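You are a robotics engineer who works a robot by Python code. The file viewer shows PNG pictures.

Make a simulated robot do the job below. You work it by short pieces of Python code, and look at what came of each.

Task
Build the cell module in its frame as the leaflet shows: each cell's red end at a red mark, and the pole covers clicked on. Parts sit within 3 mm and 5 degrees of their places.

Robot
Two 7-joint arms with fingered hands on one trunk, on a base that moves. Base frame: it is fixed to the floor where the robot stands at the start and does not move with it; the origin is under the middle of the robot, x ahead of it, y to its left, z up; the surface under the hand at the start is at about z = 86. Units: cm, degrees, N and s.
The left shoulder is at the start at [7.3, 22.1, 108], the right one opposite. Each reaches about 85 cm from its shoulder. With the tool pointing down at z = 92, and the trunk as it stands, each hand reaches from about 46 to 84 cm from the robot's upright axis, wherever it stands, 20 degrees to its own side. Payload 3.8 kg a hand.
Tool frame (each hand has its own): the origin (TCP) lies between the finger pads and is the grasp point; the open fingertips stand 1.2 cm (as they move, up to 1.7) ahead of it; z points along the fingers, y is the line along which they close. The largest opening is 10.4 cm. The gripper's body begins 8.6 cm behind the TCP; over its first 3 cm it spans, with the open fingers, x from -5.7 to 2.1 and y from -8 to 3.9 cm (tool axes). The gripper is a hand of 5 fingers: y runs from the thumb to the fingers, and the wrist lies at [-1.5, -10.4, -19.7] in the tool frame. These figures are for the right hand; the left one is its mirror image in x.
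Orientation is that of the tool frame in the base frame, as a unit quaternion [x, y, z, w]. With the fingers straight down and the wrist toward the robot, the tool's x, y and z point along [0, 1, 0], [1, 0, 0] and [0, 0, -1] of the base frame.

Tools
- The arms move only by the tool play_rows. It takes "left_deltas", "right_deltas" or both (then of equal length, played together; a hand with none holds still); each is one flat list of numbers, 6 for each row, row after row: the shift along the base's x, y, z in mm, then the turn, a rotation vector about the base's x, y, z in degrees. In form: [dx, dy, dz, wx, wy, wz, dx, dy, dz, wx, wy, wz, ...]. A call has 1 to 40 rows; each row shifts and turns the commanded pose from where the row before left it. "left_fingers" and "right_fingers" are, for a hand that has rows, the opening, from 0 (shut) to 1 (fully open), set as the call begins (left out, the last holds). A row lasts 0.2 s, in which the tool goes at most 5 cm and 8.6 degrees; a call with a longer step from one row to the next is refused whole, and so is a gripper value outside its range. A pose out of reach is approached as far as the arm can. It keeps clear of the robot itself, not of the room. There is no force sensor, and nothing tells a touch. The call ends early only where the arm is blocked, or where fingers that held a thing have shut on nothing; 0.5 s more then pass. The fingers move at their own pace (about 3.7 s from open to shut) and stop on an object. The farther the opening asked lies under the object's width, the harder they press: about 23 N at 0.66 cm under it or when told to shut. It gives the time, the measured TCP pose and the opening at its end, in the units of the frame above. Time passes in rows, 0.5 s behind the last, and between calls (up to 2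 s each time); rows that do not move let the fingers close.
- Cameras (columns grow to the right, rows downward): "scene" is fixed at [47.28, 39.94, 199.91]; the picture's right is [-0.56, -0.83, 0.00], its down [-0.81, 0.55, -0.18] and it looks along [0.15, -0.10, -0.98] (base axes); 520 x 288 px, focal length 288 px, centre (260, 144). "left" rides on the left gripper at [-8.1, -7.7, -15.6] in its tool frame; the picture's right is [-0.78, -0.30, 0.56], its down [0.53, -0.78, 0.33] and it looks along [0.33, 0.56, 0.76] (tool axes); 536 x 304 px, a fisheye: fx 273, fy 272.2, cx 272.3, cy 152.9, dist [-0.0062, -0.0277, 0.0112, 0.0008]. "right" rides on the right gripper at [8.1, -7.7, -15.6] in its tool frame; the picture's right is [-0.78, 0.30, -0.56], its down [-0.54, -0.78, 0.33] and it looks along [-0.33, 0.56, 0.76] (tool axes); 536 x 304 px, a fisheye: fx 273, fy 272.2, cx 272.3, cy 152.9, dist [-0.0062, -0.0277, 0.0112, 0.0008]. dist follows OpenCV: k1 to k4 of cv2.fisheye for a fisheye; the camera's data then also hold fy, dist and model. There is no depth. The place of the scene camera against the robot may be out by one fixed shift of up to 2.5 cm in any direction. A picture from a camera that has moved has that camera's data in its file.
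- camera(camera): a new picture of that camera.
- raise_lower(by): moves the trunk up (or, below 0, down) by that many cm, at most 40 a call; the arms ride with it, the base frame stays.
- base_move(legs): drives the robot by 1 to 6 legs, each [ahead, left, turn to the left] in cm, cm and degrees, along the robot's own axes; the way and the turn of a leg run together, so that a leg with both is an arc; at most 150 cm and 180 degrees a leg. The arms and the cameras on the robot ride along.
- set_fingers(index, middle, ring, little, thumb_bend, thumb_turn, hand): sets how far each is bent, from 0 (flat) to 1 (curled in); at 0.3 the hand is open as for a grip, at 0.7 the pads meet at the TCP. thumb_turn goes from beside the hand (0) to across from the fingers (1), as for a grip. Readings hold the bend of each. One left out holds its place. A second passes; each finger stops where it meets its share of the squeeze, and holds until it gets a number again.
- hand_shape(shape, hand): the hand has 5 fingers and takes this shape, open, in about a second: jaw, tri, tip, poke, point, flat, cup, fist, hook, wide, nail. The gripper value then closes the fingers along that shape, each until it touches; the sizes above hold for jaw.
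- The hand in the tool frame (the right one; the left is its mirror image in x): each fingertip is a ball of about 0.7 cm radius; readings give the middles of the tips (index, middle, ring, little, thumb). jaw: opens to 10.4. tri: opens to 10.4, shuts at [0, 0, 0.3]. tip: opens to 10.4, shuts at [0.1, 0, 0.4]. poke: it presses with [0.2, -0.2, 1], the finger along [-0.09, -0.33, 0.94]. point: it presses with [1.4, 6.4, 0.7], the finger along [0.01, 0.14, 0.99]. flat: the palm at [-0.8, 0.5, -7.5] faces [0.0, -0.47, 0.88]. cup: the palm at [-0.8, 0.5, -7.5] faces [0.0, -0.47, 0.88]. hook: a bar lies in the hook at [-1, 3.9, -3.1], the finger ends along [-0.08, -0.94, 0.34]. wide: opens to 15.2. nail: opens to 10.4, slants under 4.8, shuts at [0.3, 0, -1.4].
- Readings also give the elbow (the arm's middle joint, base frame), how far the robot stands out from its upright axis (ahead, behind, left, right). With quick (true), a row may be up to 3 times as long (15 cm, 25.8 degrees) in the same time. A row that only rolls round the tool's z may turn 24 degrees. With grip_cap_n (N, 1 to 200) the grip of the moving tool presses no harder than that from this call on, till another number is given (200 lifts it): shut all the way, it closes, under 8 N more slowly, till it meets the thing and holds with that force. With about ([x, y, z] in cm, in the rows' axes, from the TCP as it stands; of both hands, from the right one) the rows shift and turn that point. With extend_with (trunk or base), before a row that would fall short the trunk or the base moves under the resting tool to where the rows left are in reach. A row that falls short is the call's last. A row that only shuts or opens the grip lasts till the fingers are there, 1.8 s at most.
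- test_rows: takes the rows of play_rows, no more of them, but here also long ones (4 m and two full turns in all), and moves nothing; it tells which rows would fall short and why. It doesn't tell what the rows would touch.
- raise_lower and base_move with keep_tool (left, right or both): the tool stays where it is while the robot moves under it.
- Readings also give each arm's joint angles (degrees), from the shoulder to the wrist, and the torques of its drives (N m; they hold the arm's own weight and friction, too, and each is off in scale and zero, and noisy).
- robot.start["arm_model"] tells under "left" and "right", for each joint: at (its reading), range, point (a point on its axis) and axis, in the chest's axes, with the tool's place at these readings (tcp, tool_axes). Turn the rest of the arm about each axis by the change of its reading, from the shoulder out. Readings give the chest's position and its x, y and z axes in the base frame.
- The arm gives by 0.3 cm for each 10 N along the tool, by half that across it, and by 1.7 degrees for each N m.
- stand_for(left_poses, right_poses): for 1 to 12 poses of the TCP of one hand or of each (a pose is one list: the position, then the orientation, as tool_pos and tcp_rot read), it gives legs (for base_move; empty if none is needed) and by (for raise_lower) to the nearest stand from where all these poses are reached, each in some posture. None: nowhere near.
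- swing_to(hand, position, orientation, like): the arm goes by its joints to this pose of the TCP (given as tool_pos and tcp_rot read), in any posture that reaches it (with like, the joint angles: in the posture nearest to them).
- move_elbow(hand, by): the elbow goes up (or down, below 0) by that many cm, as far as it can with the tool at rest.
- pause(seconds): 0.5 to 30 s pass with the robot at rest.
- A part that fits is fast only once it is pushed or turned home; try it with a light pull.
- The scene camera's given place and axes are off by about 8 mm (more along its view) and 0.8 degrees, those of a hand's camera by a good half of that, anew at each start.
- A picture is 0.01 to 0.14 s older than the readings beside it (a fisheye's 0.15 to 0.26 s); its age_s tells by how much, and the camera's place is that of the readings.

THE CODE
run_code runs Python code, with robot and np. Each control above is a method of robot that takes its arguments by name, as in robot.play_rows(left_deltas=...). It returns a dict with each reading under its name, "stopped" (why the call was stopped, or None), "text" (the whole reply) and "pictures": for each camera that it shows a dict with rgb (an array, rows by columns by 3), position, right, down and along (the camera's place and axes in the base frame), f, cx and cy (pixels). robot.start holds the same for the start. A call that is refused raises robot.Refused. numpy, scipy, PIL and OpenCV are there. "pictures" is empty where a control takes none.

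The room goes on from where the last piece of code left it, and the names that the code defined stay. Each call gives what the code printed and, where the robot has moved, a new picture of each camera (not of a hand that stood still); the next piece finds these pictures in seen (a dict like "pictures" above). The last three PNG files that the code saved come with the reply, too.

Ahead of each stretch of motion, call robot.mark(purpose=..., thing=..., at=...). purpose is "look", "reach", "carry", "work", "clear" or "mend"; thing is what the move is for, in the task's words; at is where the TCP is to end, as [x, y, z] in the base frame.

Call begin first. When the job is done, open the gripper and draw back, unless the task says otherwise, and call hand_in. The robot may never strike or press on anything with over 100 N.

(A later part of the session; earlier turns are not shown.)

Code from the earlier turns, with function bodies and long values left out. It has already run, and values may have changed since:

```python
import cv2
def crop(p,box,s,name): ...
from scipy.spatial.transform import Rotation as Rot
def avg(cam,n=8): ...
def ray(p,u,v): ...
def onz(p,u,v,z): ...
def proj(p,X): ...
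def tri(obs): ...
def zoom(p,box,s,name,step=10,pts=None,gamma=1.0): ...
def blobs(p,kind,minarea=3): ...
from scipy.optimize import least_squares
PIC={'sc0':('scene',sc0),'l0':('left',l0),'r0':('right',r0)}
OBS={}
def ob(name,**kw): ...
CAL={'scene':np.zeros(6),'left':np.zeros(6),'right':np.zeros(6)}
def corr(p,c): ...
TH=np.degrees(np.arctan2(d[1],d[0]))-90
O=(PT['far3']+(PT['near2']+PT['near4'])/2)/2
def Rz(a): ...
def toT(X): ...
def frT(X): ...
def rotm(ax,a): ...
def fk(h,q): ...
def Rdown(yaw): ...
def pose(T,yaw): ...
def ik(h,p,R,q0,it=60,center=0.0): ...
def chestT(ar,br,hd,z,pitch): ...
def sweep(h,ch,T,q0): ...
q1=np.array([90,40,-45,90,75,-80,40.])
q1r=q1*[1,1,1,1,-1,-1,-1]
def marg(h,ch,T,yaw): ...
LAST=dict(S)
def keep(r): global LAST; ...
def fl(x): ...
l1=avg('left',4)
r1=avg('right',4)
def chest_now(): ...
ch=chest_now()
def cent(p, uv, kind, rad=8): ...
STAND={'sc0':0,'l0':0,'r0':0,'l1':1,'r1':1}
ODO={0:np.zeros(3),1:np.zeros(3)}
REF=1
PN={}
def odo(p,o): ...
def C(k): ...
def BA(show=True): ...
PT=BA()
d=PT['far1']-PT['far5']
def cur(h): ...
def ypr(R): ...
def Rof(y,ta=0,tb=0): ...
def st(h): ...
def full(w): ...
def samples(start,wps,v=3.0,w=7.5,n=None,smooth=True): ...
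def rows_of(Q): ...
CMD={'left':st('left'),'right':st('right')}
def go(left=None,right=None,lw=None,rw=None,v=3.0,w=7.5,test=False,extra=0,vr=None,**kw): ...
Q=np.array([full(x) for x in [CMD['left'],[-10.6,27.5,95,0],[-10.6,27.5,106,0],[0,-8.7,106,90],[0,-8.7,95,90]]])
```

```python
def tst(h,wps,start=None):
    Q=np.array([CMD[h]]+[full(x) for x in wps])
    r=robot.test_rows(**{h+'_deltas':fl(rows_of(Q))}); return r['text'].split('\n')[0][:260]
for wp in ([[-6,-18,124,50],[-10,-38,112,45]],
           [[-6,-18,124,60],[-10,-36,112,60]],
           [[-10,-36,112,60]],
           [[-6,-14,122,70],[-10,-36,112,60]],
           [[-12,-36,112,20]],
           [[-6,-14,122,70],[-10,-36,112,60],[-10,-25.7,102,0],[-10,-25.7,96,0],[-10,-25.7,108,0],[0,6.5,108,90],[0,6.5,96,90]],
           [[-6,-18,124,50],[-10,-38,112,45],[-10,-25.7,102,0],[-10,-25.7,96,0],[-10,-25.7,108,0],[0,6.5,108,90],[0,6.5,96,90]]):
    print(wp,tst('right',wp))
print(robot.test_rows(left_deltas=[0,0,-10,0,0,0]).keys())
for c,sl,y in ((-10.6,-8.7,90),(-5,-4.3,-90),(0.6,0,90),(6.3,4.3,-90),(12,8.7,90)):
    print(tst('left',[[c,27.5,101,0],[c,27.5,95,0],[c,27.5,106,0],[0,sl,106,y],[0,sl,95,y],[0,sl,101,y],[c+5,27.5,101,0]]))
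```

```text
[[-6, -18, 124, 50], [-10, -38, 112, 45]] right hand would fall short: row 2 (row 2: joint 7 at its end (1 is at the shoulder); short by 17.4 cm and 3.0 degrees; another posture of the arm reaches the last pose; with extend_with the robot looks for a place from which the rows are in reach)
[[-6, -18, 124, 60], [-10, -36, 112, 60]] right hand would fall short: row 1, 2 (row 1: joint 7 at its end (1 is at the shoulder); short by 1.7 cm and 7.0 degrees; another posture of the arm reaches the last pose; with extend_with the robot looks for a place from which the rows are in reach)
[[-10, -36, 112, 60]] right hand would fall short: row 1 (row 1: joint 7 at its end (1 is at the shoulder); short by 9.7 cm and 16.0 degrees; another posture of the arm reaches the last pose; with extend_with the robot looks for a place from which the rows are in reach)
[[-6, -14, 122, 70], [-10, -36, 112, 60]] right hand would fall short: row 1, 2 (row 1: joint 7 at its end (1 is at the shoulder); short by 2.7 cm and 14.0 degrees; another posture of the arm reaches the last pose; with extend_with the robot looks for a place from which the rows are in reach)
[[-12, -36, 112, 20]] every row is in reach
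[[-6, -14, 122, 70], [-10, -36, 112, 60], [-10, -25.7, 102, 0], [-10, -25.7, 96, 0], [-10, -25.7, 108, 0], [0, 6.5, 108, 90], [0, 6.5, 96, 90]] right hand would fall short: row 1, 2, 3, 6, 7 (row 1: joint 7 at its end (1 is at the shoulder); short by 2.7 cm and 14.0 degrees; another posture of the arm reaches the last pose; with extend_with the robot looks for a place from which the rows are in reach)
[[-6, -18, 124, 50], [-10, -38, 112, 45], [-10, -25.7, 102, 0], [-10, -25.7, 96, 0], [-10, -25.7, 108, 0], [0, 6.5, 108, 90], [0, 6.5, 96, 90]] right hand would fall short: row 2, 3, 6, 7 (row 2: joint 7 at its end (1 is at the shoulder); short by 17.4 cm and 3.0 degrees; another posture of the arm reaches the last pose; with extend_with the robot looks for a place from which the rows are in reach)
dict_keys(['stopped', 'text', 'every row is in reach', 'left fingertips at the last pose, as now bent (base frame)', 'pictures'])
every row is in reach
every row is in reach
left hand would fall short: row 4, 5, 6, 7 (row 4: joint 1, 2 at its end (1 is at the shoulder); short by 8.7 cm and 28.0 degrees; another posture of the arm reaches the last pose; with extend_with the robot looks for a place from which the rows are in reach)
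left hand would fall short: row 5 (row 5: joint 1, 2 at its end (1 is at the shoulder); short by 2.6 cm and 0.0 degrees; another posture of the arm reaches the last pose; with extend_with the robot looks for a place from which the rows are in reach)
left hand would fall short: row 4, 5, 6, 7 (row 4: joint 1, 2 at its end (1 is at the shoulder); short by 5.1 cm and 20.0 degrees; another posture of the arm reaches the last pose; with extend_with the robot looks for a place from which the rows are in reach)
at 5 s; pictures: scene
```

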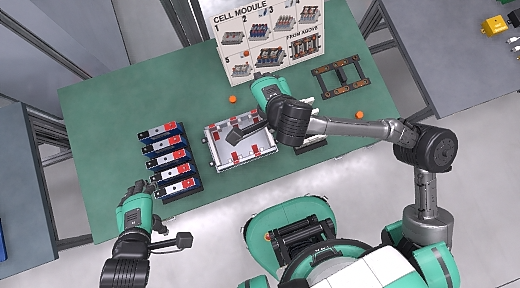

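```python
def post(h,w,q0=None):
    pc,Rc=chest_now(); w=full(w)
    if q0 is None: q0=q1 if h=='left' else q1r
    return ik(h,Rc.T@(w[:3]-pc),Rc.T@Rof(*w[3:]),q0,60,0.5)
for w_ in ([-10,-38,112,45],[-10,-36,112,60],[-10,-25.7,101,0],[4,-25.7,101,0],[0,6.5,107,90]): print(post('right',w_))
for w_ in ([-10.6,27.5,101,0],[0,27.5,101,0],[0,0,106,90],[0,8.7,106,90],[0,4.3,95,-90]): print(post('left',w_), post('left',w_,LAST['left_joint angles']))
for c,sl,y in ((-10.6,-8.7,90),(-5,-4.3,-90),(0.6,0,90),(6.3,4.3,-90),(12,8.7,90)):
    print(go(left=[[c,27.5,101,0],[c,27.5,95,0],[c,27.5,106,0],[0,sl,106,y],[0,sl,95,y]],v=4,w=8,test=True).split('\n')[0])
```

```text
(array([  41.88,   71.22,  -18.43,  115.38,  -87.86,   79.24, -172.  ]), np.float64(0.31990976814013516), np.float64(0.0))
(array([  45.29,   59.42,  -17.21,  109.85,  -87.47,   90.  , -172.  ]), np.float64(0.549388516149318), np.float64(0.0))
(array([  93.39,   60.28,  -96.74,  130.35, -130.27,   74.39, -102.65]), np.float64(0.00027536828442228847), np.float64(13.648390952390145))
(array([  96.8 ,   44.52, -100.  ,   97.72, -121.39,   62.35, -116.32]), np.float64(7.40433255630457e-05), np.float64(42.61023241116739))
(array([  92.08,  -20.31,  -64.22,   16.77,  -84.95,   74.41, -172.  ]), np.float64(1.1373523900457505), np.float64(0.0))
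(array([ 44.93,  97.74, -50.66, 121.54,  69.78, -47.32,  35.18]), np.float64(4.873036078065768e-05), np.float64(22.456525609584006)) (array([-12.8 ,  67.93,  20.69, 121.54,  59.38, -69.43,  22.98]), np.float64(6.982112373497883e-05), np.float64(22.457937964882916))
(array([ 55.77,  72.85, -51.44,  98.62,  65.36, -59.69,  25.  ]), np.float64(8.577751109620663e-06), np.float64(45.37690254377176)) (array([ 39.41,  66.05, -29.35,  98.62,  59.47, -66.75,  20.88]), np.float64(2.0500206223946713e-05), np.float64(45.37841919425966))
(array([ 114.6 ,    7.8 , -120.92,   69.15,   97.83, -102.95,  141.24]), np.float64(0.0002808451260500098), np.float64(12.045491565993643)) (array([ -66.  ,  147.  ,   69.07,   77.45,   89.97, -108.41,  146.43]), np.float64(0.5930197303476828), np.float64(0.0))
(array([ 115.47,   22.33, -120.32,   79.03,   90.49, -102.14,  138.03]), np.float64(0.00025990894270591565), np.float64(12.855240838851813)) (array([ -66.  ,  147.  ,   63.57,   80.57,   87.5 , -104.47,  138.96]), np.float64(0.2691041644623362), np.float64(0.0))
(array([ 65.71,  37.73, -60.72,  70.89,  99.52, -77.2 , -66.38]), np.float64(4.710195393836723e-05), np.float64(37.80162200242444)) (array([ 64.61,  37.22, -58.74,  70.89,  98.1 , -78.09, -66.23]), np.float64(4.9155897675097544e-05), np.float64(36.906109884305394))
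every row is in reach
every row is in reach
left hand would fall short: row 22, 23, 24, 25, 26, 27, 28 (row 22: joint 1, 2 at its end (1 is at the shoulder); short by 2.0 cm and 6.0 degrees; another posture of the arm reaches the last pose; with extend_with the robot looks for a place from which the rows are in reach)
left hand would fall short: row 28, 29 (row 28: joint 1, 2 at its end (1 is at the shoulder); short by 1.1 cm and 0.0 degrees; another posture of the arm reaches the last pose; with extend_with the robot looks for a place from which the rows are in reach)
left hand would fall short: row 25, 26, 27, 28, 29, 30 (row 25: joint 1, 2 at its end (1 is at the shoulder); short by 1.8 cm and 7.0 degrees; another posture of the arm reaches the last pose; with extend_with the robot looks for a place from which the rows are in reach)
at 5 s; pictures: scene
```

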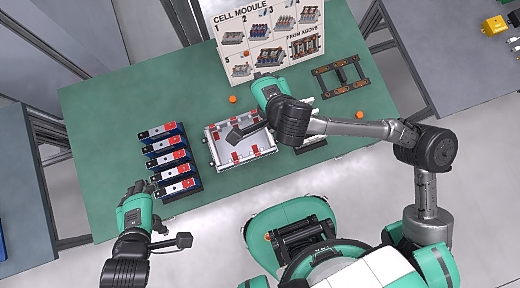

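```python
MOUNT={'left':([-8.1,-7.7,-15.6],[-0.78,-0.30,0.56],[0.53,-0.78,0.33],[0.33,0.56,0.76]),'right':([8.1,-7.7,-15.6],[-0.78,0.30,-0.56],[-0.54,-0.78,0.33],[-0.33,0.56,0.76])}
def vcam(h,w):
    w=full(w); R=Rz(TH)@Rof(*w[3:]); p=dict(l1); m=MOUNT[h]
    p['position']=frT(w[:3])+R@m[0]; p['right'],p['down'],p['along']=[R@np.array(x) for x in m[1:]]; return p
for w_ in ([-8,-45,112,10,30,0],[-10,-48,108,10,25,0],[-10,-48,108,15,30,0],[-6,-48,108,15,20,0],[-6,-50,108,10,25,0]):
    c=vcam('right',w_); print(w_,toT(c['position']),[proj(c,frT(x)).round() for x in ([0,0,86],[0,9,105],[-8,9,96],[8,-9,96])],go(right=[w_],test=True).split('\n')[0][:120],post('right',w_,LAST['right_joint angles'])[0])
```

```text
[-8, -45, 112, 10, 30, 0] [-16.99 -47.05 128.83] [array([ 93., 134.]), array([48., 57.]), array([ 35., 112.]), array([131.,  91.])] every row is in reach [ 101.12   94.58  -92.1   107.83  -63.38   51.36 -172.  ]
[-10, -48, 108, 10, 25, 0] [-18.99 -48.58 124.94] [array([77., 95.]), array([40., 14.]), array([21., 69.]), array([119.,  50.])] right hand would fall short: row 18 (row 18: joint 3, 7 at its end (1 is at the shoulder); short by 0.6 cm and 1.0 degre [ 112.04   99.59 -106.14  109.54  -68.42   51.58 -172.  ]
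[-10, -48, 108, 15, 30, 0] [-19.53 -50.75 124.43] [array([ 98., 107.]), array([62., 27.]), array([43., 79.]), array([139.,  65.])] right hand would fall short: row 17, 18 (row 17: joint 3, 7 at its end (1 is at the shoulder); short by 3.1 cm and 2.0 d [ 129.14  100.49 -123.14  105.09  -60.09   53.39 -172.  ]
[-6, -48, 108, 15, 20, 0] [-15.53 -47.86 124.65] [array([68., 82.]), array([39., -6.]), array([14., 49.]), array([114.,  41.])] right hand would fall short: row 16 (row 16: joint 7 at its end (1 is at the shoulder); short by 2.4 cm and 1.0 degrees; [  81.99   90.49  -77.23  101.8   -67.32   50.56 -172.  ]
[-6, -50, 108, 10, 25, 0] [-14.99 -50.58 124.94] [array([ 60., 103.]), array([21., 23.]), array([ 5., 78.]), array([98., 58.])] right hand would fall short: row 17, 18 (row 17: joint 7 at its end (1 is at the shoulder); short by 2.7 cm and 1.0 degr [  88.71   91.53  -85.     98.26  -62.42   50.55 -172.  ]
at 5 s; pictures: scene
```

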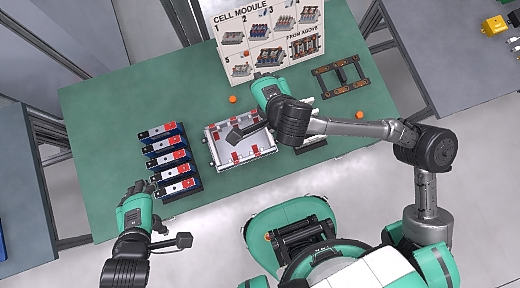

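```python
robot.mark(purpose='reach',thing='cell',at=fl(frT([-10.6,27.5,95])))
r=keep(robot.hand_shape(shape='tri',hand='left'))
r=go(left=[[-10.6,27.5,106,0],[-10.6,27.5,101,0]],right=[[-8,-43,113,3,28,0]],lw=4.4,v=[2.2,1.5],vr=3.0)
print(r['text'])
def snap(name,h='left',n=3,stand=None):
    p=avg(h,n); PIC[name]=(h,p); STAND[name]=REF if stand is None else stand
    if h!='scene': p['tcp']=st(h); p['tips']=np.array(LAST[h+'_fingertips'])
    return p
l2=snap('l2'); r2=snap('r2','right')
zoom(l2,(220,0,536,304),4,'a.png',pts=[proj(C('l2'),v) for v in PT.values()])
zoom(r2,(0,40,300,260),4.5,'b.png',pts=[proj(C('r2'),v) for v in PT.values()])
```

```text
left rows 16 at [-10.78  27.41 101.09   0.08   0.14   0.18] err [-0.18 -0.09  0.09  0.08  0.14  0.18] w 4.39 q [-2.3, 53.4, 18.4, 121.9, 51.9, -81.3, 15.2]
right rows 16 at [ -8.14 -42.92 113.02   2.64  27.86  -0.14] err [-0.14  0.08  0.02 -0.36 -0.14 -0.14] w 10.39 q [84.2, 93.7, -72.6, 113.2, -74.0, 52.7, -156.4]
time: 10.0
left_tool_pos: [69.01, 61.87, 101.09]
left_tcp_rot: [0.793, 0.609, 0.0, -0.002]
left_width: 4.39
left_shape: tri
left_bend: [0.53, 0.53, 0.95, 0.96, 0.53, 1.0]
left_fingertips: [[-0.92, 2.88, 0.39], [0.9, 2.81, 0.38], [2.37, -0.77, -5.63], [3.58, -0.81, -6.15], [0.03, -3.07, 0.38]]
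left_joint angles: [-2.3, 53.4, 18.4, 121.9, 51.9, -81.3, 15.2]
left_joint torques: [8.97, 8.28, 6.79, 4.84, -0.11, 0.68, 0.13]
left_elbow: [32.74, 79.54, 107.61]
right_tool_pos: [53.33, -6.74, 113.02]
right_tcp_rot: [0.756, 0.608, 0.195, -0.141]
right_width: 10.39
right_shape: jaw
right_bend: [0.3, 0.3, 0.3, 0.3, 0.3, 0.97]
right_fingertips: [[0.58, 5.82, 0.34], [-1.14, 5.85, 0.44], [-2.81, 5.94, 0.0], [-4.34, 5.73, -1.88], [0.04, -5.84, 0.16]]
right_joint angles: [84.2, 93.7, -72.6, 113.2, -74.0, 52.7, -156.4]
right_joint torques: [8.18, 1.14, 8.57, -0.62, 0.13, -1.09, -0.04]
right_elbow: [7.68, -14.86, 125.07]
left joints allow a turn about the tool's z of: [190.0, -70.0]
right joints allow a turn about the tool's z of: [180.0, -10.0]
trunk travel left (down, up): [-31.5, 14.2]
robot x, y, heading: [17.3, 36.03, -14.5]
stands out: [53.3, 37.3, 53.6, 57.6]
chest position: [15.87, 36.38, 124.35]
chest axes: [[0.9661, -0.2524, -0.0545], [0.2528, 0.9675, 0.0001], [0.0527, -0.0139, 0.9985]]
at 10 s; pictures: scene, right, left, a.png, b.png
```

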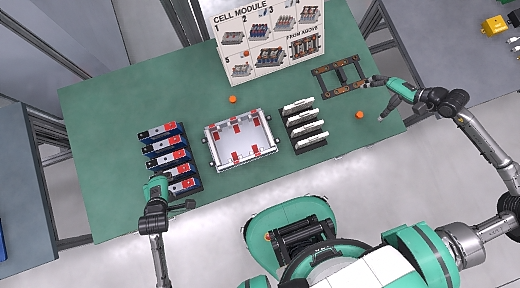

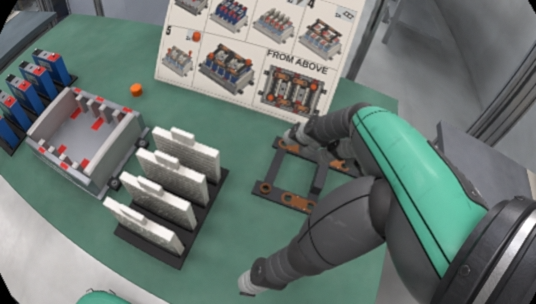

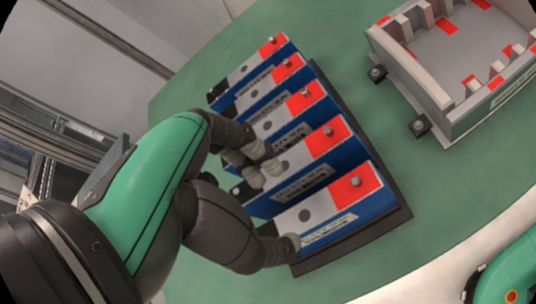

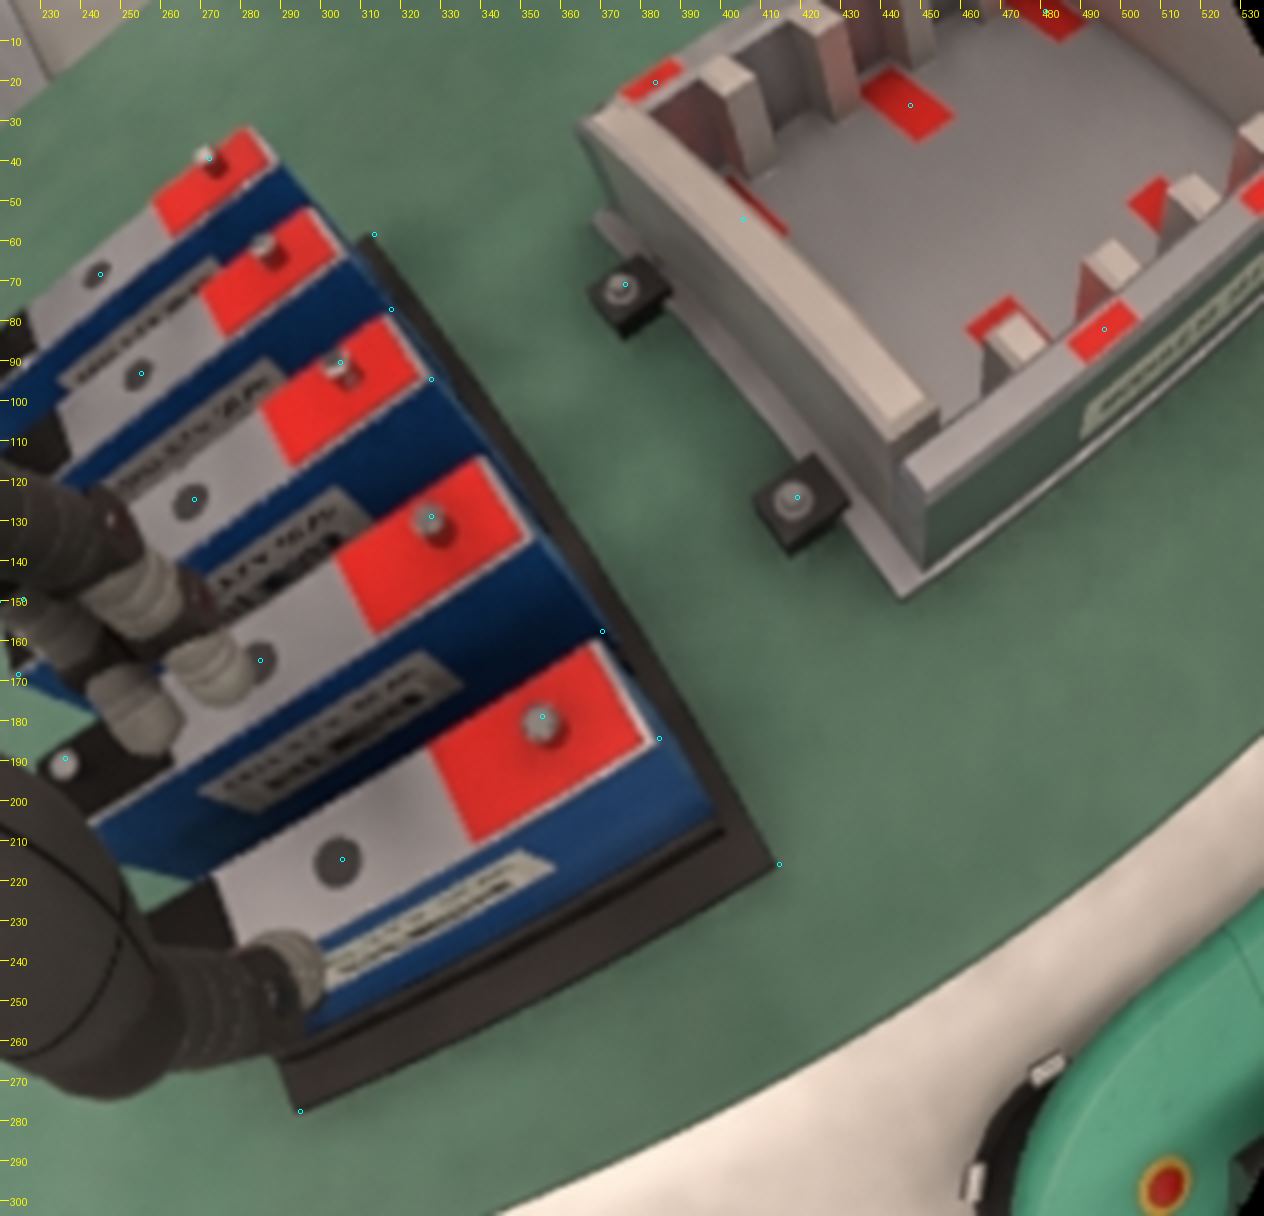

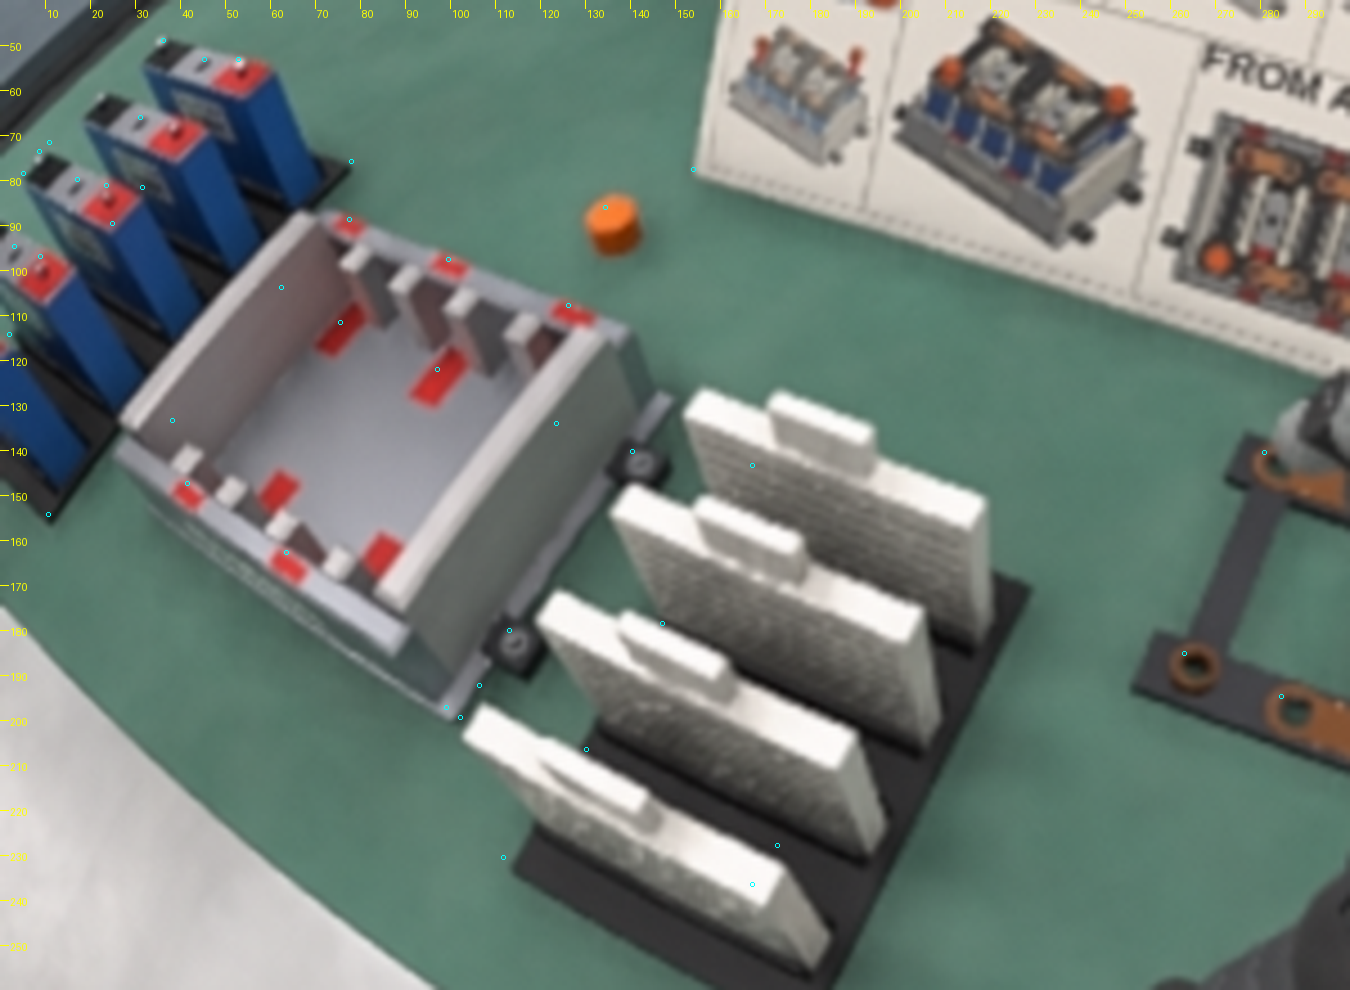

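```python
for i,(a,rad) in enumerate([((304.5,215.3),9),((284,165),0),((267.5,125.3),7),((254.6,93.6),6),((244.2,68.4),5.5)]):
    if rad: ob('vent%d'%(i+1),l2=cent(l2,a,'dark',rad))
ob('poleR1',l2=(355.2,180.5)); ob('poleR2',l2=(327,129.8)); ob('poleR3',l2=(304,91)); ob('poleR5',l2=(271,38.7)); ob('poleB2',l2=(236,191))
ob('c1NR',l2=(383.8,185.8)); ob('c1FR',l2=(369.6,159.6)); ob('c3NR',l2=(327,94.2)); ob('c3FR',l2=(317,78))
ob('crackNR',l2=(414,216.8),r2=(11.3,156.3)); ob('crackNL',l2=(294.7,278.5)); ob('crackFR',l2=(312,58),r2=(78.5,77.5))
ob('boltLF',l2=(375.2,72)); ob('boltLN',l2=(418.3,124.8))
ob('far1',l2=cent(l2,(383,20),'red'),r2=cent(r2,(78,90),'red')); ob('floor3',l2=cent(l2,(447,26),'red')); ob('near2',l2=cent(l2,(496,83),'red'),r2=cent(r2,(42,149.6),'red'))
ob('far3',r2=cent(r2,(100,99),'red')); ob('far5',r2=cent(r2,(127.5,110),'red')); ob('near4',r2=cent(r2,(64,165.5),'red'))
ob('cov1',r2=(135.8,87.3)); ob('leaf',r2=(154.3,79)); ob('boltRF',r2=(142,142.8)); ob('boltRN',r2=(114.4,182.8))
ob('spNL',r2=(102.5,203.7)); ob('spFL',r2=(107,195.8)); ob('spNR',r2=(170,241.2)); ob('spFR',r2=(174.5,231.5)); ob('rackNL',r2=(113.6,233.3)); ob('tab1',r2=(131.5,212))
ob('hN1',r2=(265.5,188.2)); ob('hN2',r2=(288,197.7))
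PT=BA()
d=PT['far1']-PT['far5']; print(np.degrees(np.arctan2(d[1],d[0]))-90)
for n,v in PT.items(): print(n,toT(v))
print({k:v.round(2) for k,v in PN.items()})
def tipcirc(k):
    p=C(k); w=p['tcp']; out=[]
    for t in p['tips'][[0,1,4]]:
        X=frT(w[:3]+Rof(*w[3:])@t); d=X-p['position']; d/=np.linalg.norm(d); e1=np.cross(d,[0,0,1]); e1/=np.linalg.norm(e1); e2=np.cross(d,e1)
        out+= [proj(p,X+0.7*(np.cos(a)*e1+np.sin(a)*e2)) for a in np.linspace(0,6.28,17)]+[proj(p,X)]
    return out
zoom(l2,(200,110,330,280),8,'a.png',pts=tipcirc('l2'),gamma=0.6)
```

```text
rms px 0.18298625166437044 {'scene': array([ 0.34, -1.29,  1.68,  0.3 , -0.05,  0.83]), 'left': array([ 0.21, -0.25, -0.09,  0.42,  0.2 ,  0.4 ]), 'right': array([-0.43,  0.19,  0.58, -0.37, -0.3 ,  0.19])} {0: array([0.02, 0.07, 0.05]), 1: array([0., 0., 0.])} sd [0.2  0.24 0.26 0.16 0.13 0.18 0.24 0.23 0.27 0.14 0.17 0.17] sd pt [0.27 0.2  0.21]
-15.024753196776672
far1 [ 7.93  8.1  91.07]
far3 [ 7.94 -0.4  91.  ]
far5 [ 7.93 -8.93 91.05]
near2 [-8.51  3.85 91.15]
near4 [-8.52 -4.74 91.15]
floor1 [ 4.71  8.08 86.36]
floor3 [ 4.67 -0.43 86.29]
boltRF [  4.63 -14.14  86.97]
boltRN [ -5.28 -14.15  86.93]
cov1 [16.8  -2.97 87.47]
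cov2 [ -6.68 -48.88  87.35]
spNL [-11.07 -19.85  95.  ]
spFL [ -9.75 -19.86  95.05]
spNR [-11.09 -31.84  94.96]
spFR [ -9.65 -31.83  94.94]
tab1 [-10.29 -25.84  97.05]
tab2 [ -5.56 -25.81  97.11]
rackNL [-13.46 -19.14  86.17]
rackNR [-13.4 -32.5  86.1]
leaf [22.55 -4.26 85.91]
baseNR [ -9.43 -13.1   86.28]
vent5 [11.87 27.38 95.39]
vent4 [ 6.27 27.36 95.45]
vent3 [ 0.7  27.35 95.52]
crackNR [-13.78  19.3   86.09]
crackFR [15.21 19.25 86.1 ]
hF1 [ 16.59 -39.75  86.71]
hF2 [ 16.56 -44.1   86.71]
hF3 [ 16.57 -48.29  86.66]
hF4 [ 16.61 -52.66  86.6 ]
hN1 [  5.69 -40.01  86.76]
hN2 [  5.86 -44.33  85.98]
hN3 [  5.55 -48.45  86.56]
hN4 [  5.77 -52.94  85.99]
floor5 [ 4.74 -8.97 86.2 ]
boltLF [ 4.56 13.28 87.24]
boltLN [-5.3  13.29 87.21]
crackNL [-13.84  35.27  86.59]
rackFL [  6.88 -19.07  85.93]
vent1 [-10.45  27.27  95.72]
vent2 [-4.87 27.31 95.59]
poleR1 [-10.43  21.78  96.67]
poleR2 [-4.81 21.81 96.47]
poleR3 [ 0.73 21.82 96.44]
poleR5 [11.66 21.81 96.6 ]
poleB2 [-4.86 32.85 96.65]
poleB3 [ 0.75 32.98 96.45]
poleB5 [11.93 33.1  96.02]
c1NR [-11.76  20.06  95.64]
c1FR [-9.03 20.   95.39]
c3NR [-0.47 20.12 95.3 ]
c3FR [ 2.08 20.01 95.45]
c3NL [-0.59 34.52 95.46]
c3FL [ 1.96 34.38 95.78]
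{'sc0': array([ 0.  , -0.  ,  0.  ,  0.  , -0.  ,  0.01]), 'l0': array([ 0.01,  0.  ,  0.02, -0.03, -0.03,  0.08]), 'r0': array([ 0.01, -0.  , -0.02,  0.04, -0.03, -0.03]), 'l1': array([-0.03,  0.01, -0.07,  0.14, -0.07, -0.11]), 'r1': array([-0.01,  0.02,  0.01, -0.07,  0.05, -0.06]), 'l2': array([ 0.03, -0.01,  0.03, -0.07,  0.13,  0.05]), 'r2': array([-0.01, -0.02,  0.01,  0.  , -0.03,  0.12])}
at 10 s; pictures: a.png
```

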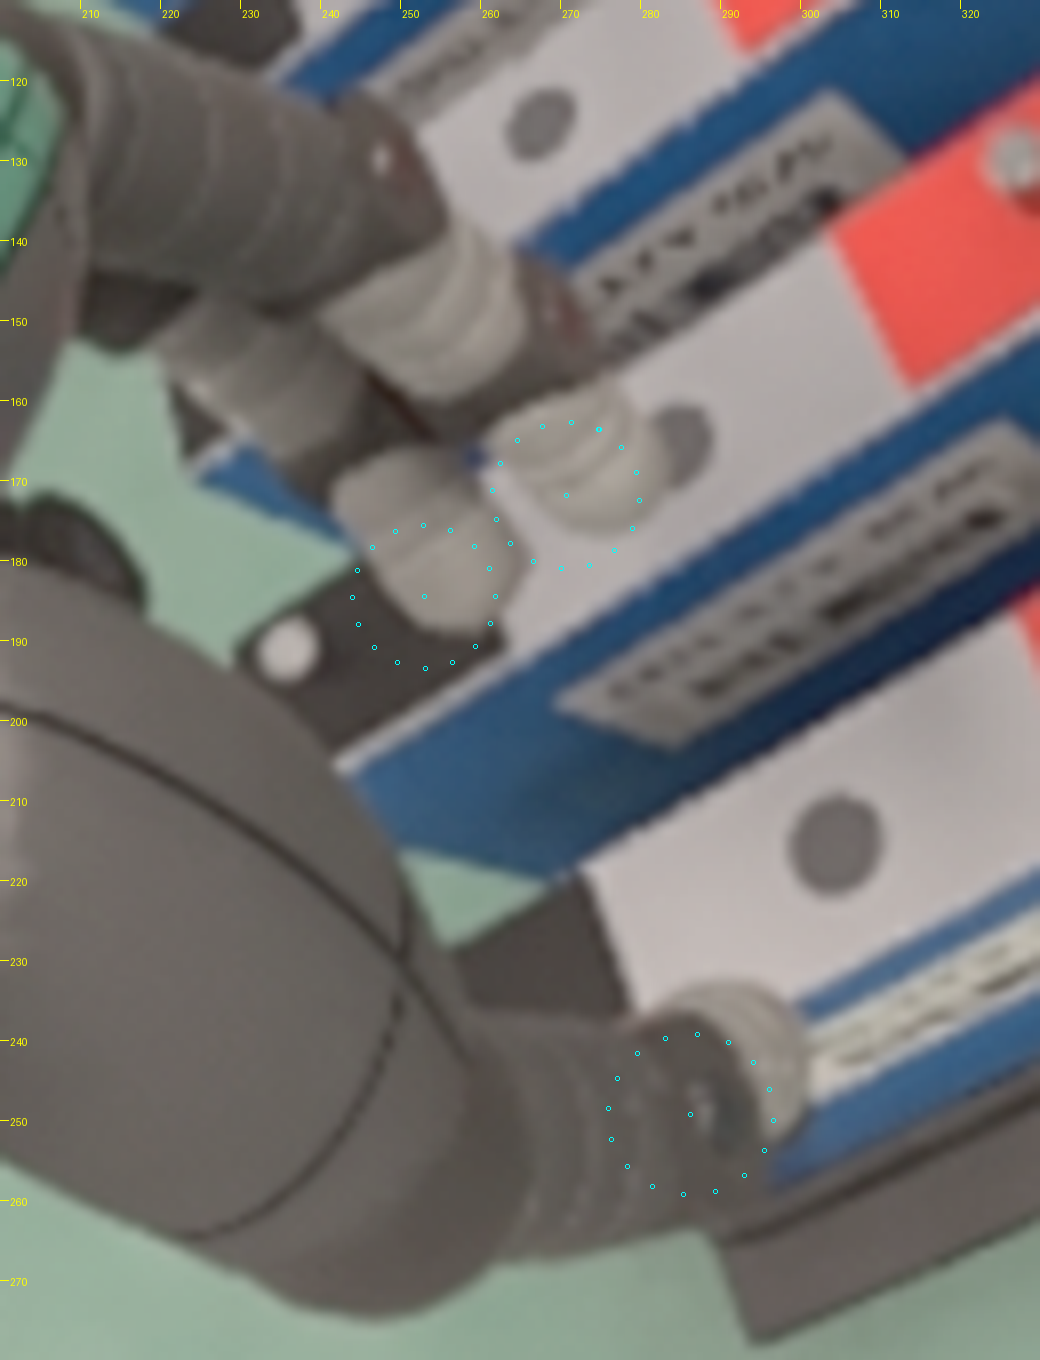

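```python
for c in CAL: CAL[c]=np.r_[CAL[c][:6],0,0,0,0]
PN={}
def corr(p,c,n=0):
    M=np.stack([p['right'],p['down'],p['along']],1)
    U,_,Vt=np.linalg.svd(M); M=U@Vt; e=c[:6]+n
    M2=M@Rot.from_rotvec(np.radians(e[3:])).as_matrix()
    q=dict(p); q['position']=p['position']+M@e[:3]; q['right'],q['down'],q['along']=M2.T
    q['f']=p['f']*(1+c[6]/100); q['cx']=p['cx']+c[7]; q['cy']=p['cy']+c[8]
    if 'fy' in p: q['fy']=p['fy']*(1+c[6]/100); q['dist']=p['dist']+[c[9]/100,0,0,0]
    return q
def C(k): return odo(corr(PIC[k][1],CAL[PIC[k][0]],PN.get(k,0)),ODO[STAND[k]])
TIPOBS=[('l2',0,(274,168)),('l2',1,(256.7,180)),('l2',4,(291,242.8))]
LEVEL=[['vent%d'%i for i in range(1,6)],['far1','far3','far5','near2','near4'],['floor1','floor3','floor5'],['boltRF','boltRN','boltLF','boltLN'],['poleR1','poleR2','poleR3','poleR5','poleB2','poleB3','poleB5'],['hF1','hF2','hF3','hF4','hN1','hN2','hN3','hN4'],['spNL','spFL','spNR','spFR'],['c1NR','c1FR','c3NR','c3FR','c3NL','c3FL']]
from scipy.sparse import lil_matrix
def BA():
    names=[n for n in OBS if len(OBS[n])>1]
    X0=np.array([tri([(C(k),*uv) for k,uv in OBS[n].items()])[0] for n in names])
    cams=['scene','left','right']; sts=[s for s in ODO if s!=REF]
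    pics=[k for k in PIC if any(k in OBS[n] for n in names)]
    idx={k:[i for i,n in enumerate(names) if k in OBS[n]] for k in pics}; uvs={k:np.array([OBS[names[i]][k] for i in idx[k]]) for k in pics}
    lv=[[names.index(n) for n in g if n in names] for g in LEVEL]
    sig=np.r_[[1.5,1.5,2,.8,.8,.8,.5,.3,.3,.01],[.3,.3,.4,.4,.4,.4,.4,1,1,.4]*2,[1,1,.7]*len(sts),[.04,.04,.04,.1,.1,.1]*len(pics)]
    n0=len(sig); n1=30+3*len(sts); cache={}
    def f(x):
        r=[x[:n0]/sig]; X=x[n0:].reshape(-1,3); cs={}
        for j,k in enumerate(pics):
            i=cams.index(PIC[k][0]); o=x[30+3*sts.index(STAND[k]):][:3] if STAND[k]!=REF else np.zeros(3)
            key=(k,x[10*i:10*i+10].tobytes(),x[n1+6*j:n1+6*j+6].tobytes(),o.tobytes())
            if key not in cache: cache[key]=odo(corr(PIC[k][1],x[10*i:10*i+10],x[n1+6*j:n1+6*j+6]),o)
            c=cs[k]=cache[key]
            r.append(np.ravel(proj(c,X[idx[k]])-uvs[k])/0.3)
        for k,i,uv in TIPOBS:
            p=cs[k]; w=p['tcp']; r.append((proj(p,frT(w[:3]+Rof(*w[3:])@p['tips'][i]))-uv)/1.5*(STAND[k]==REF))
        for g in lv: r.append((X[g,2]-X[g,2].mean())/0.02)
        return np.concatenate(r)
    s=least_squares(f,np.r_[np.concatenate([CAL[c] for c in cams]),np.ravel([ODO[t] for t in sts]),np.zeros(6*len(pics)),np.ravel(X0)],loss='soft_l1',f_scale=2,max_nfev=25,x_scale='jac')
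    for i,c in enumerate(cams): CAL[c]=s.x[10*i:10*i+10]
    for i,t in enumerate(sts): ODO[t]=s.x[30+3*i:33+3*i]
    ODO[REF]=np.zeros(3)
    for j,k in enumerate(pics): PN[k]=s.x[n1+6*j:n1+6*j+6]
    sd=np.sqrt(np.diag(np.linalg.inv(s.jac.T@s.jac)))
    print('rms px',np.sqrt(np.mean(s.fun[n0:]**2))*.3, CAL,ODO,'sd',sd[10:20],'sd pt',sd[n0:n0+3])
    return {n:s.x[n0+3*i:n0+3+3*i] for i,n in enumerate(names)}
PT=BA()
for n,v in PT.items(): print(n,toT(v))
print({k:v.round(2) for k,v in PN.items()})
print([proj(C('l2'),frT(l2['tcp'][:3]+Rof(*l2['tcp'][3:])@l2['tips'][i]))-uv for k,i,uv in TIPOBS])
```

```text
rms px 0.19070983881272902 {'scene': array([ 0.02, -0.82,  0.8 ,  0.41,  0.07,  0.74,  0.02,  0.03,  0.  , -0.  ]), 'left': array([-0.05,  0.06, -0.25,  0.31,  0.3 ,  0.27, -0.53,  0.54,  0.6 ,  0.13]), 'right': array([-0.57,  0.15,  0.16, -0.45, -0.01,  0.05, -0.29,  0.31,  0.71, -0.07])} {0: array([ 0.04, -0.02,  0.04]), 1: array([0., 0., 0.])} sd [0.1  0.1  0.22 0.21 0.21 0.17 0.28 0.89 0.84 0.2 ] sd pt [0.14 0.11 0.17]
far1 [ 7.75  8.3  91.31]
far3 [ 7.76 -0.26 91.3 ]
far5 [ 7.79 -8.83 91.31]
near2 [-8.74  4.01 91.31]
near4 [-8.72 -4.62 91.31]
floor1 [ 4.56  8.28 86.51]
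floor3 [ 4.5  -0.29 86.5 ]
boltRF [  4.49 -14.08  87.22]
boltRN [ -5.49 -14.1   87.22]
cov1 [16.7  -2.83 87.73]
cov2 [ -6.89 -48.91  87.81]
spNL [-11.29 -19.81  95.27]
spFL [ -9.94 -19.81  95.27]
spNR [-11.29 -31.84  95.27]
spFR [ -9.86 -31.82  95.27]
tab1 [-10.49 -25.81  97.34]
tab2 [ -5.76 -25.78  97.41]
rackNL [-13.67 -19.11  86.39]
rackNR [-13.61 -32.53  86.4 ]
leaf [22.47 -4.13 86.18]
baseNR [ -9.62 -13.04  86.45]
vent5 [11.64 27.68 95.67]
vent4 [ 6.04 27.66 95.67]
vent3 [ 0.48 27.67 95.67]
crackNR [-14.07  19.53  86.26]
crackFR [15.06 19.5  86.31]
hF1 [ 16.67 -39.84  86.87]
hF2 [ 16.65 -44.23  86.87]
hF3 [ 16.65 -48.45  86.86]
hF4 [ 16.65 -52.82  86.86]
hN1 [  5.7  -40.08  86.87]
hN2 [  5.48 -44.32  86.86]
hN3 [  5.47 -48.56  86.86]
hN4 [  5.4  -52.8   86.86]
floor5 [ 4.57 -8.86 86.5 ]
boltLF [ 4.48 13.48 87.23]
boltLN [-5.49 13.49 87.22]
crackNL [-14.17  35.57  86.76]
rackFL [  6.76 -19.03  86.2 ]
vent1 [-10.67  27.65  95.67]
vent2 [-5.1  27.64 95.67]
poleR1 [-10.66  22.08  96.7 ]
poleR2 [-5.08 22.08 96.7 ]
poleR3 [ 0.46 22.09 96.7 ]
poleR5 [11.59 22.12 96.71]
poleB2 [-5.07 33.26 96.7 ]
poleB3 [ 0.48 33.29 96.7 ]
poleB5 [11.46 33.23 96.7 ]
c1NR [-11.97  20.34  95.59]
c1FR [-9.3  20.27 95.58]
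c3NR [-0.75 20.37 95.58]
c3FR [ 1.91 20.29 95.59]
c3NL [-0.82 34.9  95.58]
c3FL [ 1.88 34.9  95.59]
{'sc0': array([ 0.  , -0.  ,  0.  ,  0.01,  0.  ,  0.01]), 'l0': array([ 0.01,  0.  ,  0.02, -0.05,  0.  ,  0.03]), 'r0': array([ 0.01,  0.  , -0.03,  0.01, -0.02, -0.02]), 'l1': array([-0.05,  0.01, -0.08,  0.16, -0.11, -0.09]), 'r1': array([-0.  ,  0.02, -0.  , -0.07,  0.05, -0.05]), 'l2': array([ 0.04, -0.01,  0.03, -0.06,  0.13,  0.07]), 'r2': array([-0.02, -0.02,  0.03,  0.03, -0.03,  0.08])}
[array([ 0.14, -0.29]), array([-0.24,  0.33]), array([-1.18,  1.04])]
at 10 s; pictures: none, as the robot has not moved
```

```python
def toolplane(k,u,v,x):
    p=C(k); w=p['tcp']; R=Rof(*w[3:]); o=R.T@(toT(p['position'])-w[:3]); d=R.T@(Rz(-TH)@ray(p,u,v)); t=(x-o[0])/d[0]; return o+t*d,t
print('index',[toolplane('l2',u,v,-0.9) for u,v in [(274,168),(268.5,162.5),(261,154),(252,146),(243,138),(225,133)]])
print('thumb',[toolplane('l2',u,v,0) for u,v in [(291,242.8),(282,250),(272,251),(260,251)]])
print(go(left=[[-10.5,27.72,94.9,0],[-10.5,27.72,106.5,0],[-0.48,-8.87,106,90],[-0.48,-8.87,95,90]],v=4,w=8,test=True).split('\n')[0])
r=go(left=[[-10.45,27.72,98,0],[-10.45,27.72,94.9,0]],v=1.6)
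r=go(left=[CMD['left']],lw=0)
print(r['text'])
l3=snap('l3')
zoom(l3,(220,0,536,304),4,'a.png',pts=[proj(C('l3'),v) for v in PT.values()]+tipcirc('l3'))
```

```text
index [(array([-0.9 ,  2.86,  0.39]), np.float64(20.886673980446655)), (array([-0.9 ,  3.17, -0.2 ]), np.float64(20.593579440351114)), (array([-0.9 ,  3.7 , -0.92]), np.float64(20.343807346607164)), (array([-0.9 ,  4.04, -1.88]), np.float64(19.85074529257478)), (array([-0.9 ,  4.37, -2.8 ]), np.float64(19.41643166142613)), (array([-0.9 ,  3.74, -4.88]), np.float64(17.656094095940794))]
thumb [(array([ 0.  , -2.99,  0.55]), np.float64(19.05931536347642)), (array([ 0.  , -3.62, -1.01]), np.float64(17.566771340950556)), (array([ 0.  , -3.75, -2.22]), np.float64(16.51861021929865)), (array([ 0.  , -3.81, -3.46]), np.float64(15.48596603276526))]
every row is in reach
left rows 5 at [-10.62  27.77  95.56   0.24   0.47  -1.08] err [-0.17  0.05  0.66  0.24  0.47 -1.08] w 4.39 q [-7.7, 49.2, 16.5, 119.4, 46.1, -72.9, 12.4]
left rows 2 at [-10.57  27.87  95.64   0.24   0.4   -1.17] err [-0.12  0.15  0.74  0.24  0.4  -1.17] w 2.09 q [-7.8, 49.1, 16.6, 119.6, 46.1, -72.8, 12.5]
time: 13.5
left_tool_pos: [69.34, 62.26, 95.64]
left_tcp_rot: [0.792, 0.61, 0.009, 0.006]
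left_width: 2.09
left_shape: tri
left_bend: [0.62, 0.63, 0.99, 1.0, 0.62, 1.0]
left_fingertips: [[-0.86, 1.8, 0.39], [0.88, 1.71, 0.22], [2.46, -0.72, -6.16], [3.58, -0.81, -6.68], [0.08, -1.84, 0.33]]
left_joint angles: [-7.8, 49.1, 16.6, 119.6, 46.1, -72.8, 12.5]
left_joint torques: [1.75, 6.04, 2.24, 3.39, 0.48, -0.7, 0.02]
left_elbow: [30.51, 78.65, 105.59]
right_tool_pos: [53.07, -6.92, 112.97]
right_tcp_rot: [0.755, 0.609, 0.196, -0.142]
right_width: 10.39
right_shape: jaw
right_bend: [0.3, 0.3, 0.3, 0.3, 0.3, 0.97]
right_fingertips: [[0.58, 5.82, 0.34], [-1.14, 5.85, 0.44], [-2.81, 5.94, 0.0], [-4.34, 5.73, -1.88], [0.04, -5.84, 0.16]]
right_joint angles: [84.2, 93.8, -72.5, 113.2, -74.0, 52.8, -156.4]
right_joint torques: [8.35, 1.57, 8.81, -0.33, 0.16, -0.94, -0.03]
right_elbow: [7.68, -14.86, 125.07]
left joints allow a turn about the tool's z of: [190.0, -70.0]
trunk travel left (down, up): [-31.5, 14.2]
robot x, y, heading: [17.3, 36.03, -14.5]
stands out: [53.2, 37.3, 52.0, 57.6]
chest position: [15.76, 36.13, 124.32]
chest axes: [[0.9662, -0.2523, -0.0535], [0.2527, 0.9675, 0.0006], [0.0517, -0.0141, 0.9986]]
at 13 s; pictures: scene, left, a.png
```

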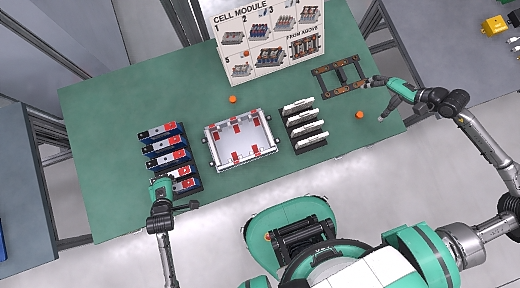

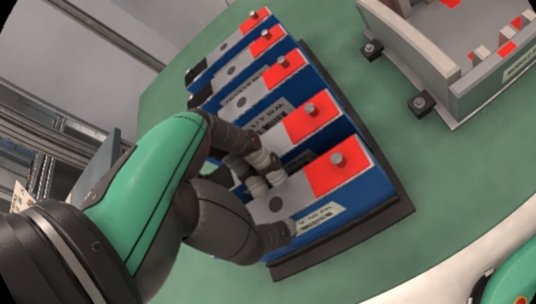

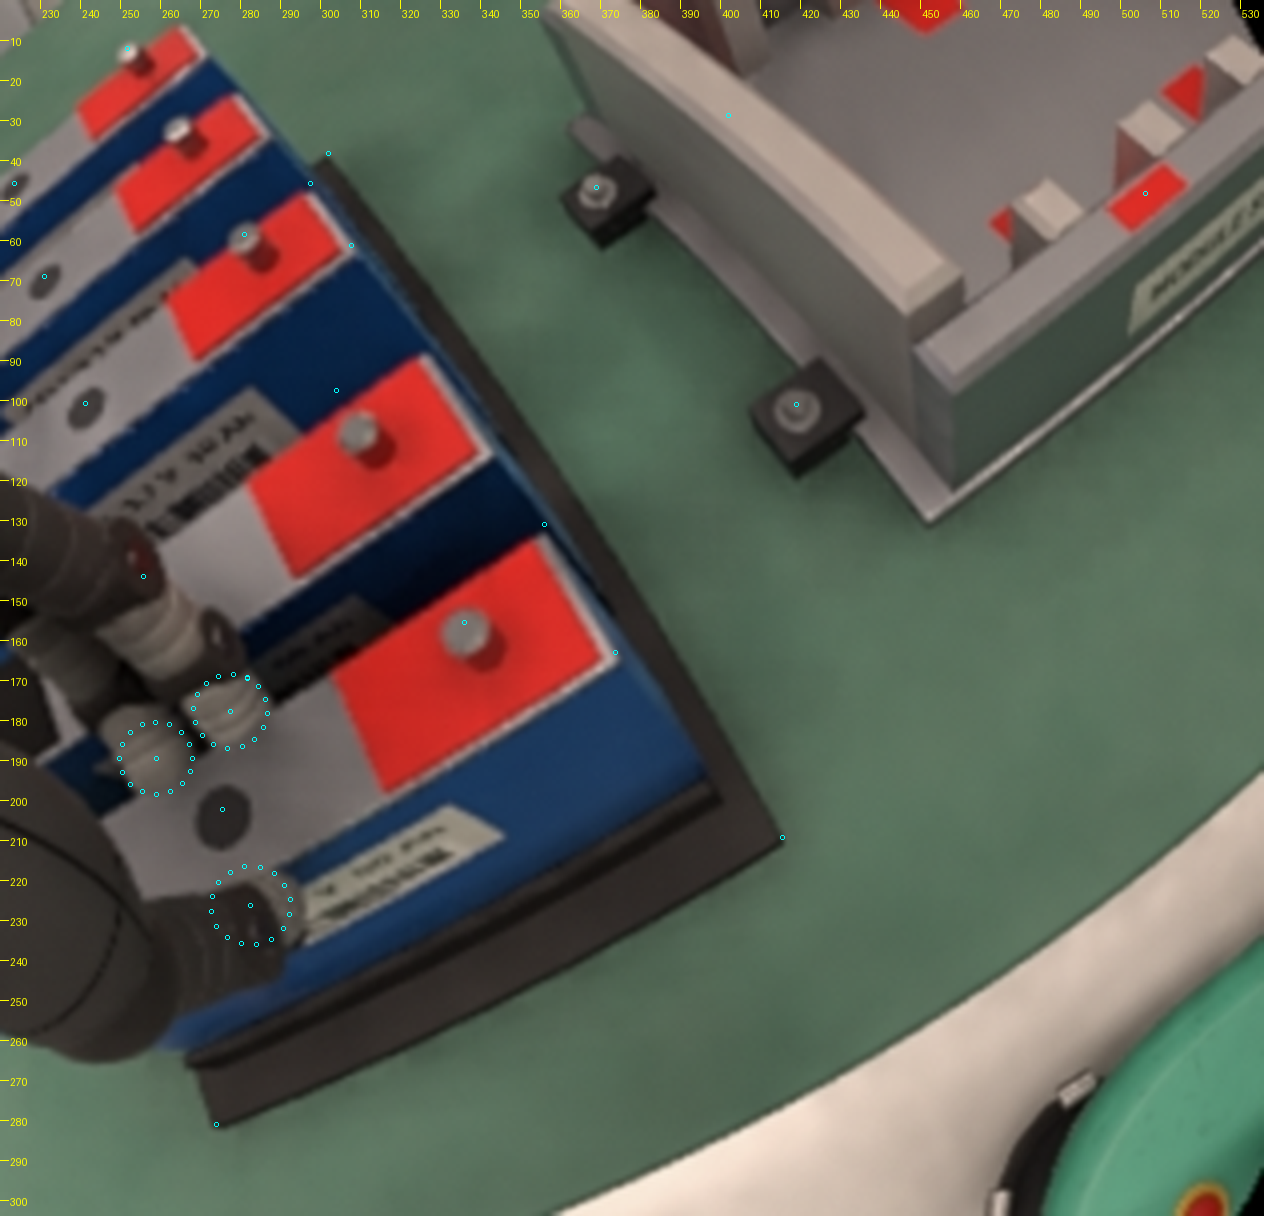

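```python
zoom(l3,(170,110,330,270),8,'a.png',gamma=0.5)
sc=avg('scene',4); zoom(sc,(120,130,240,288),7,'b.png',gamma=0.7)
zoom(l2,(170,110,330,270),8,'c.png',gamma=0.5)
```

```text
at 13 s; pictures: a.png, b.png, c.png
```

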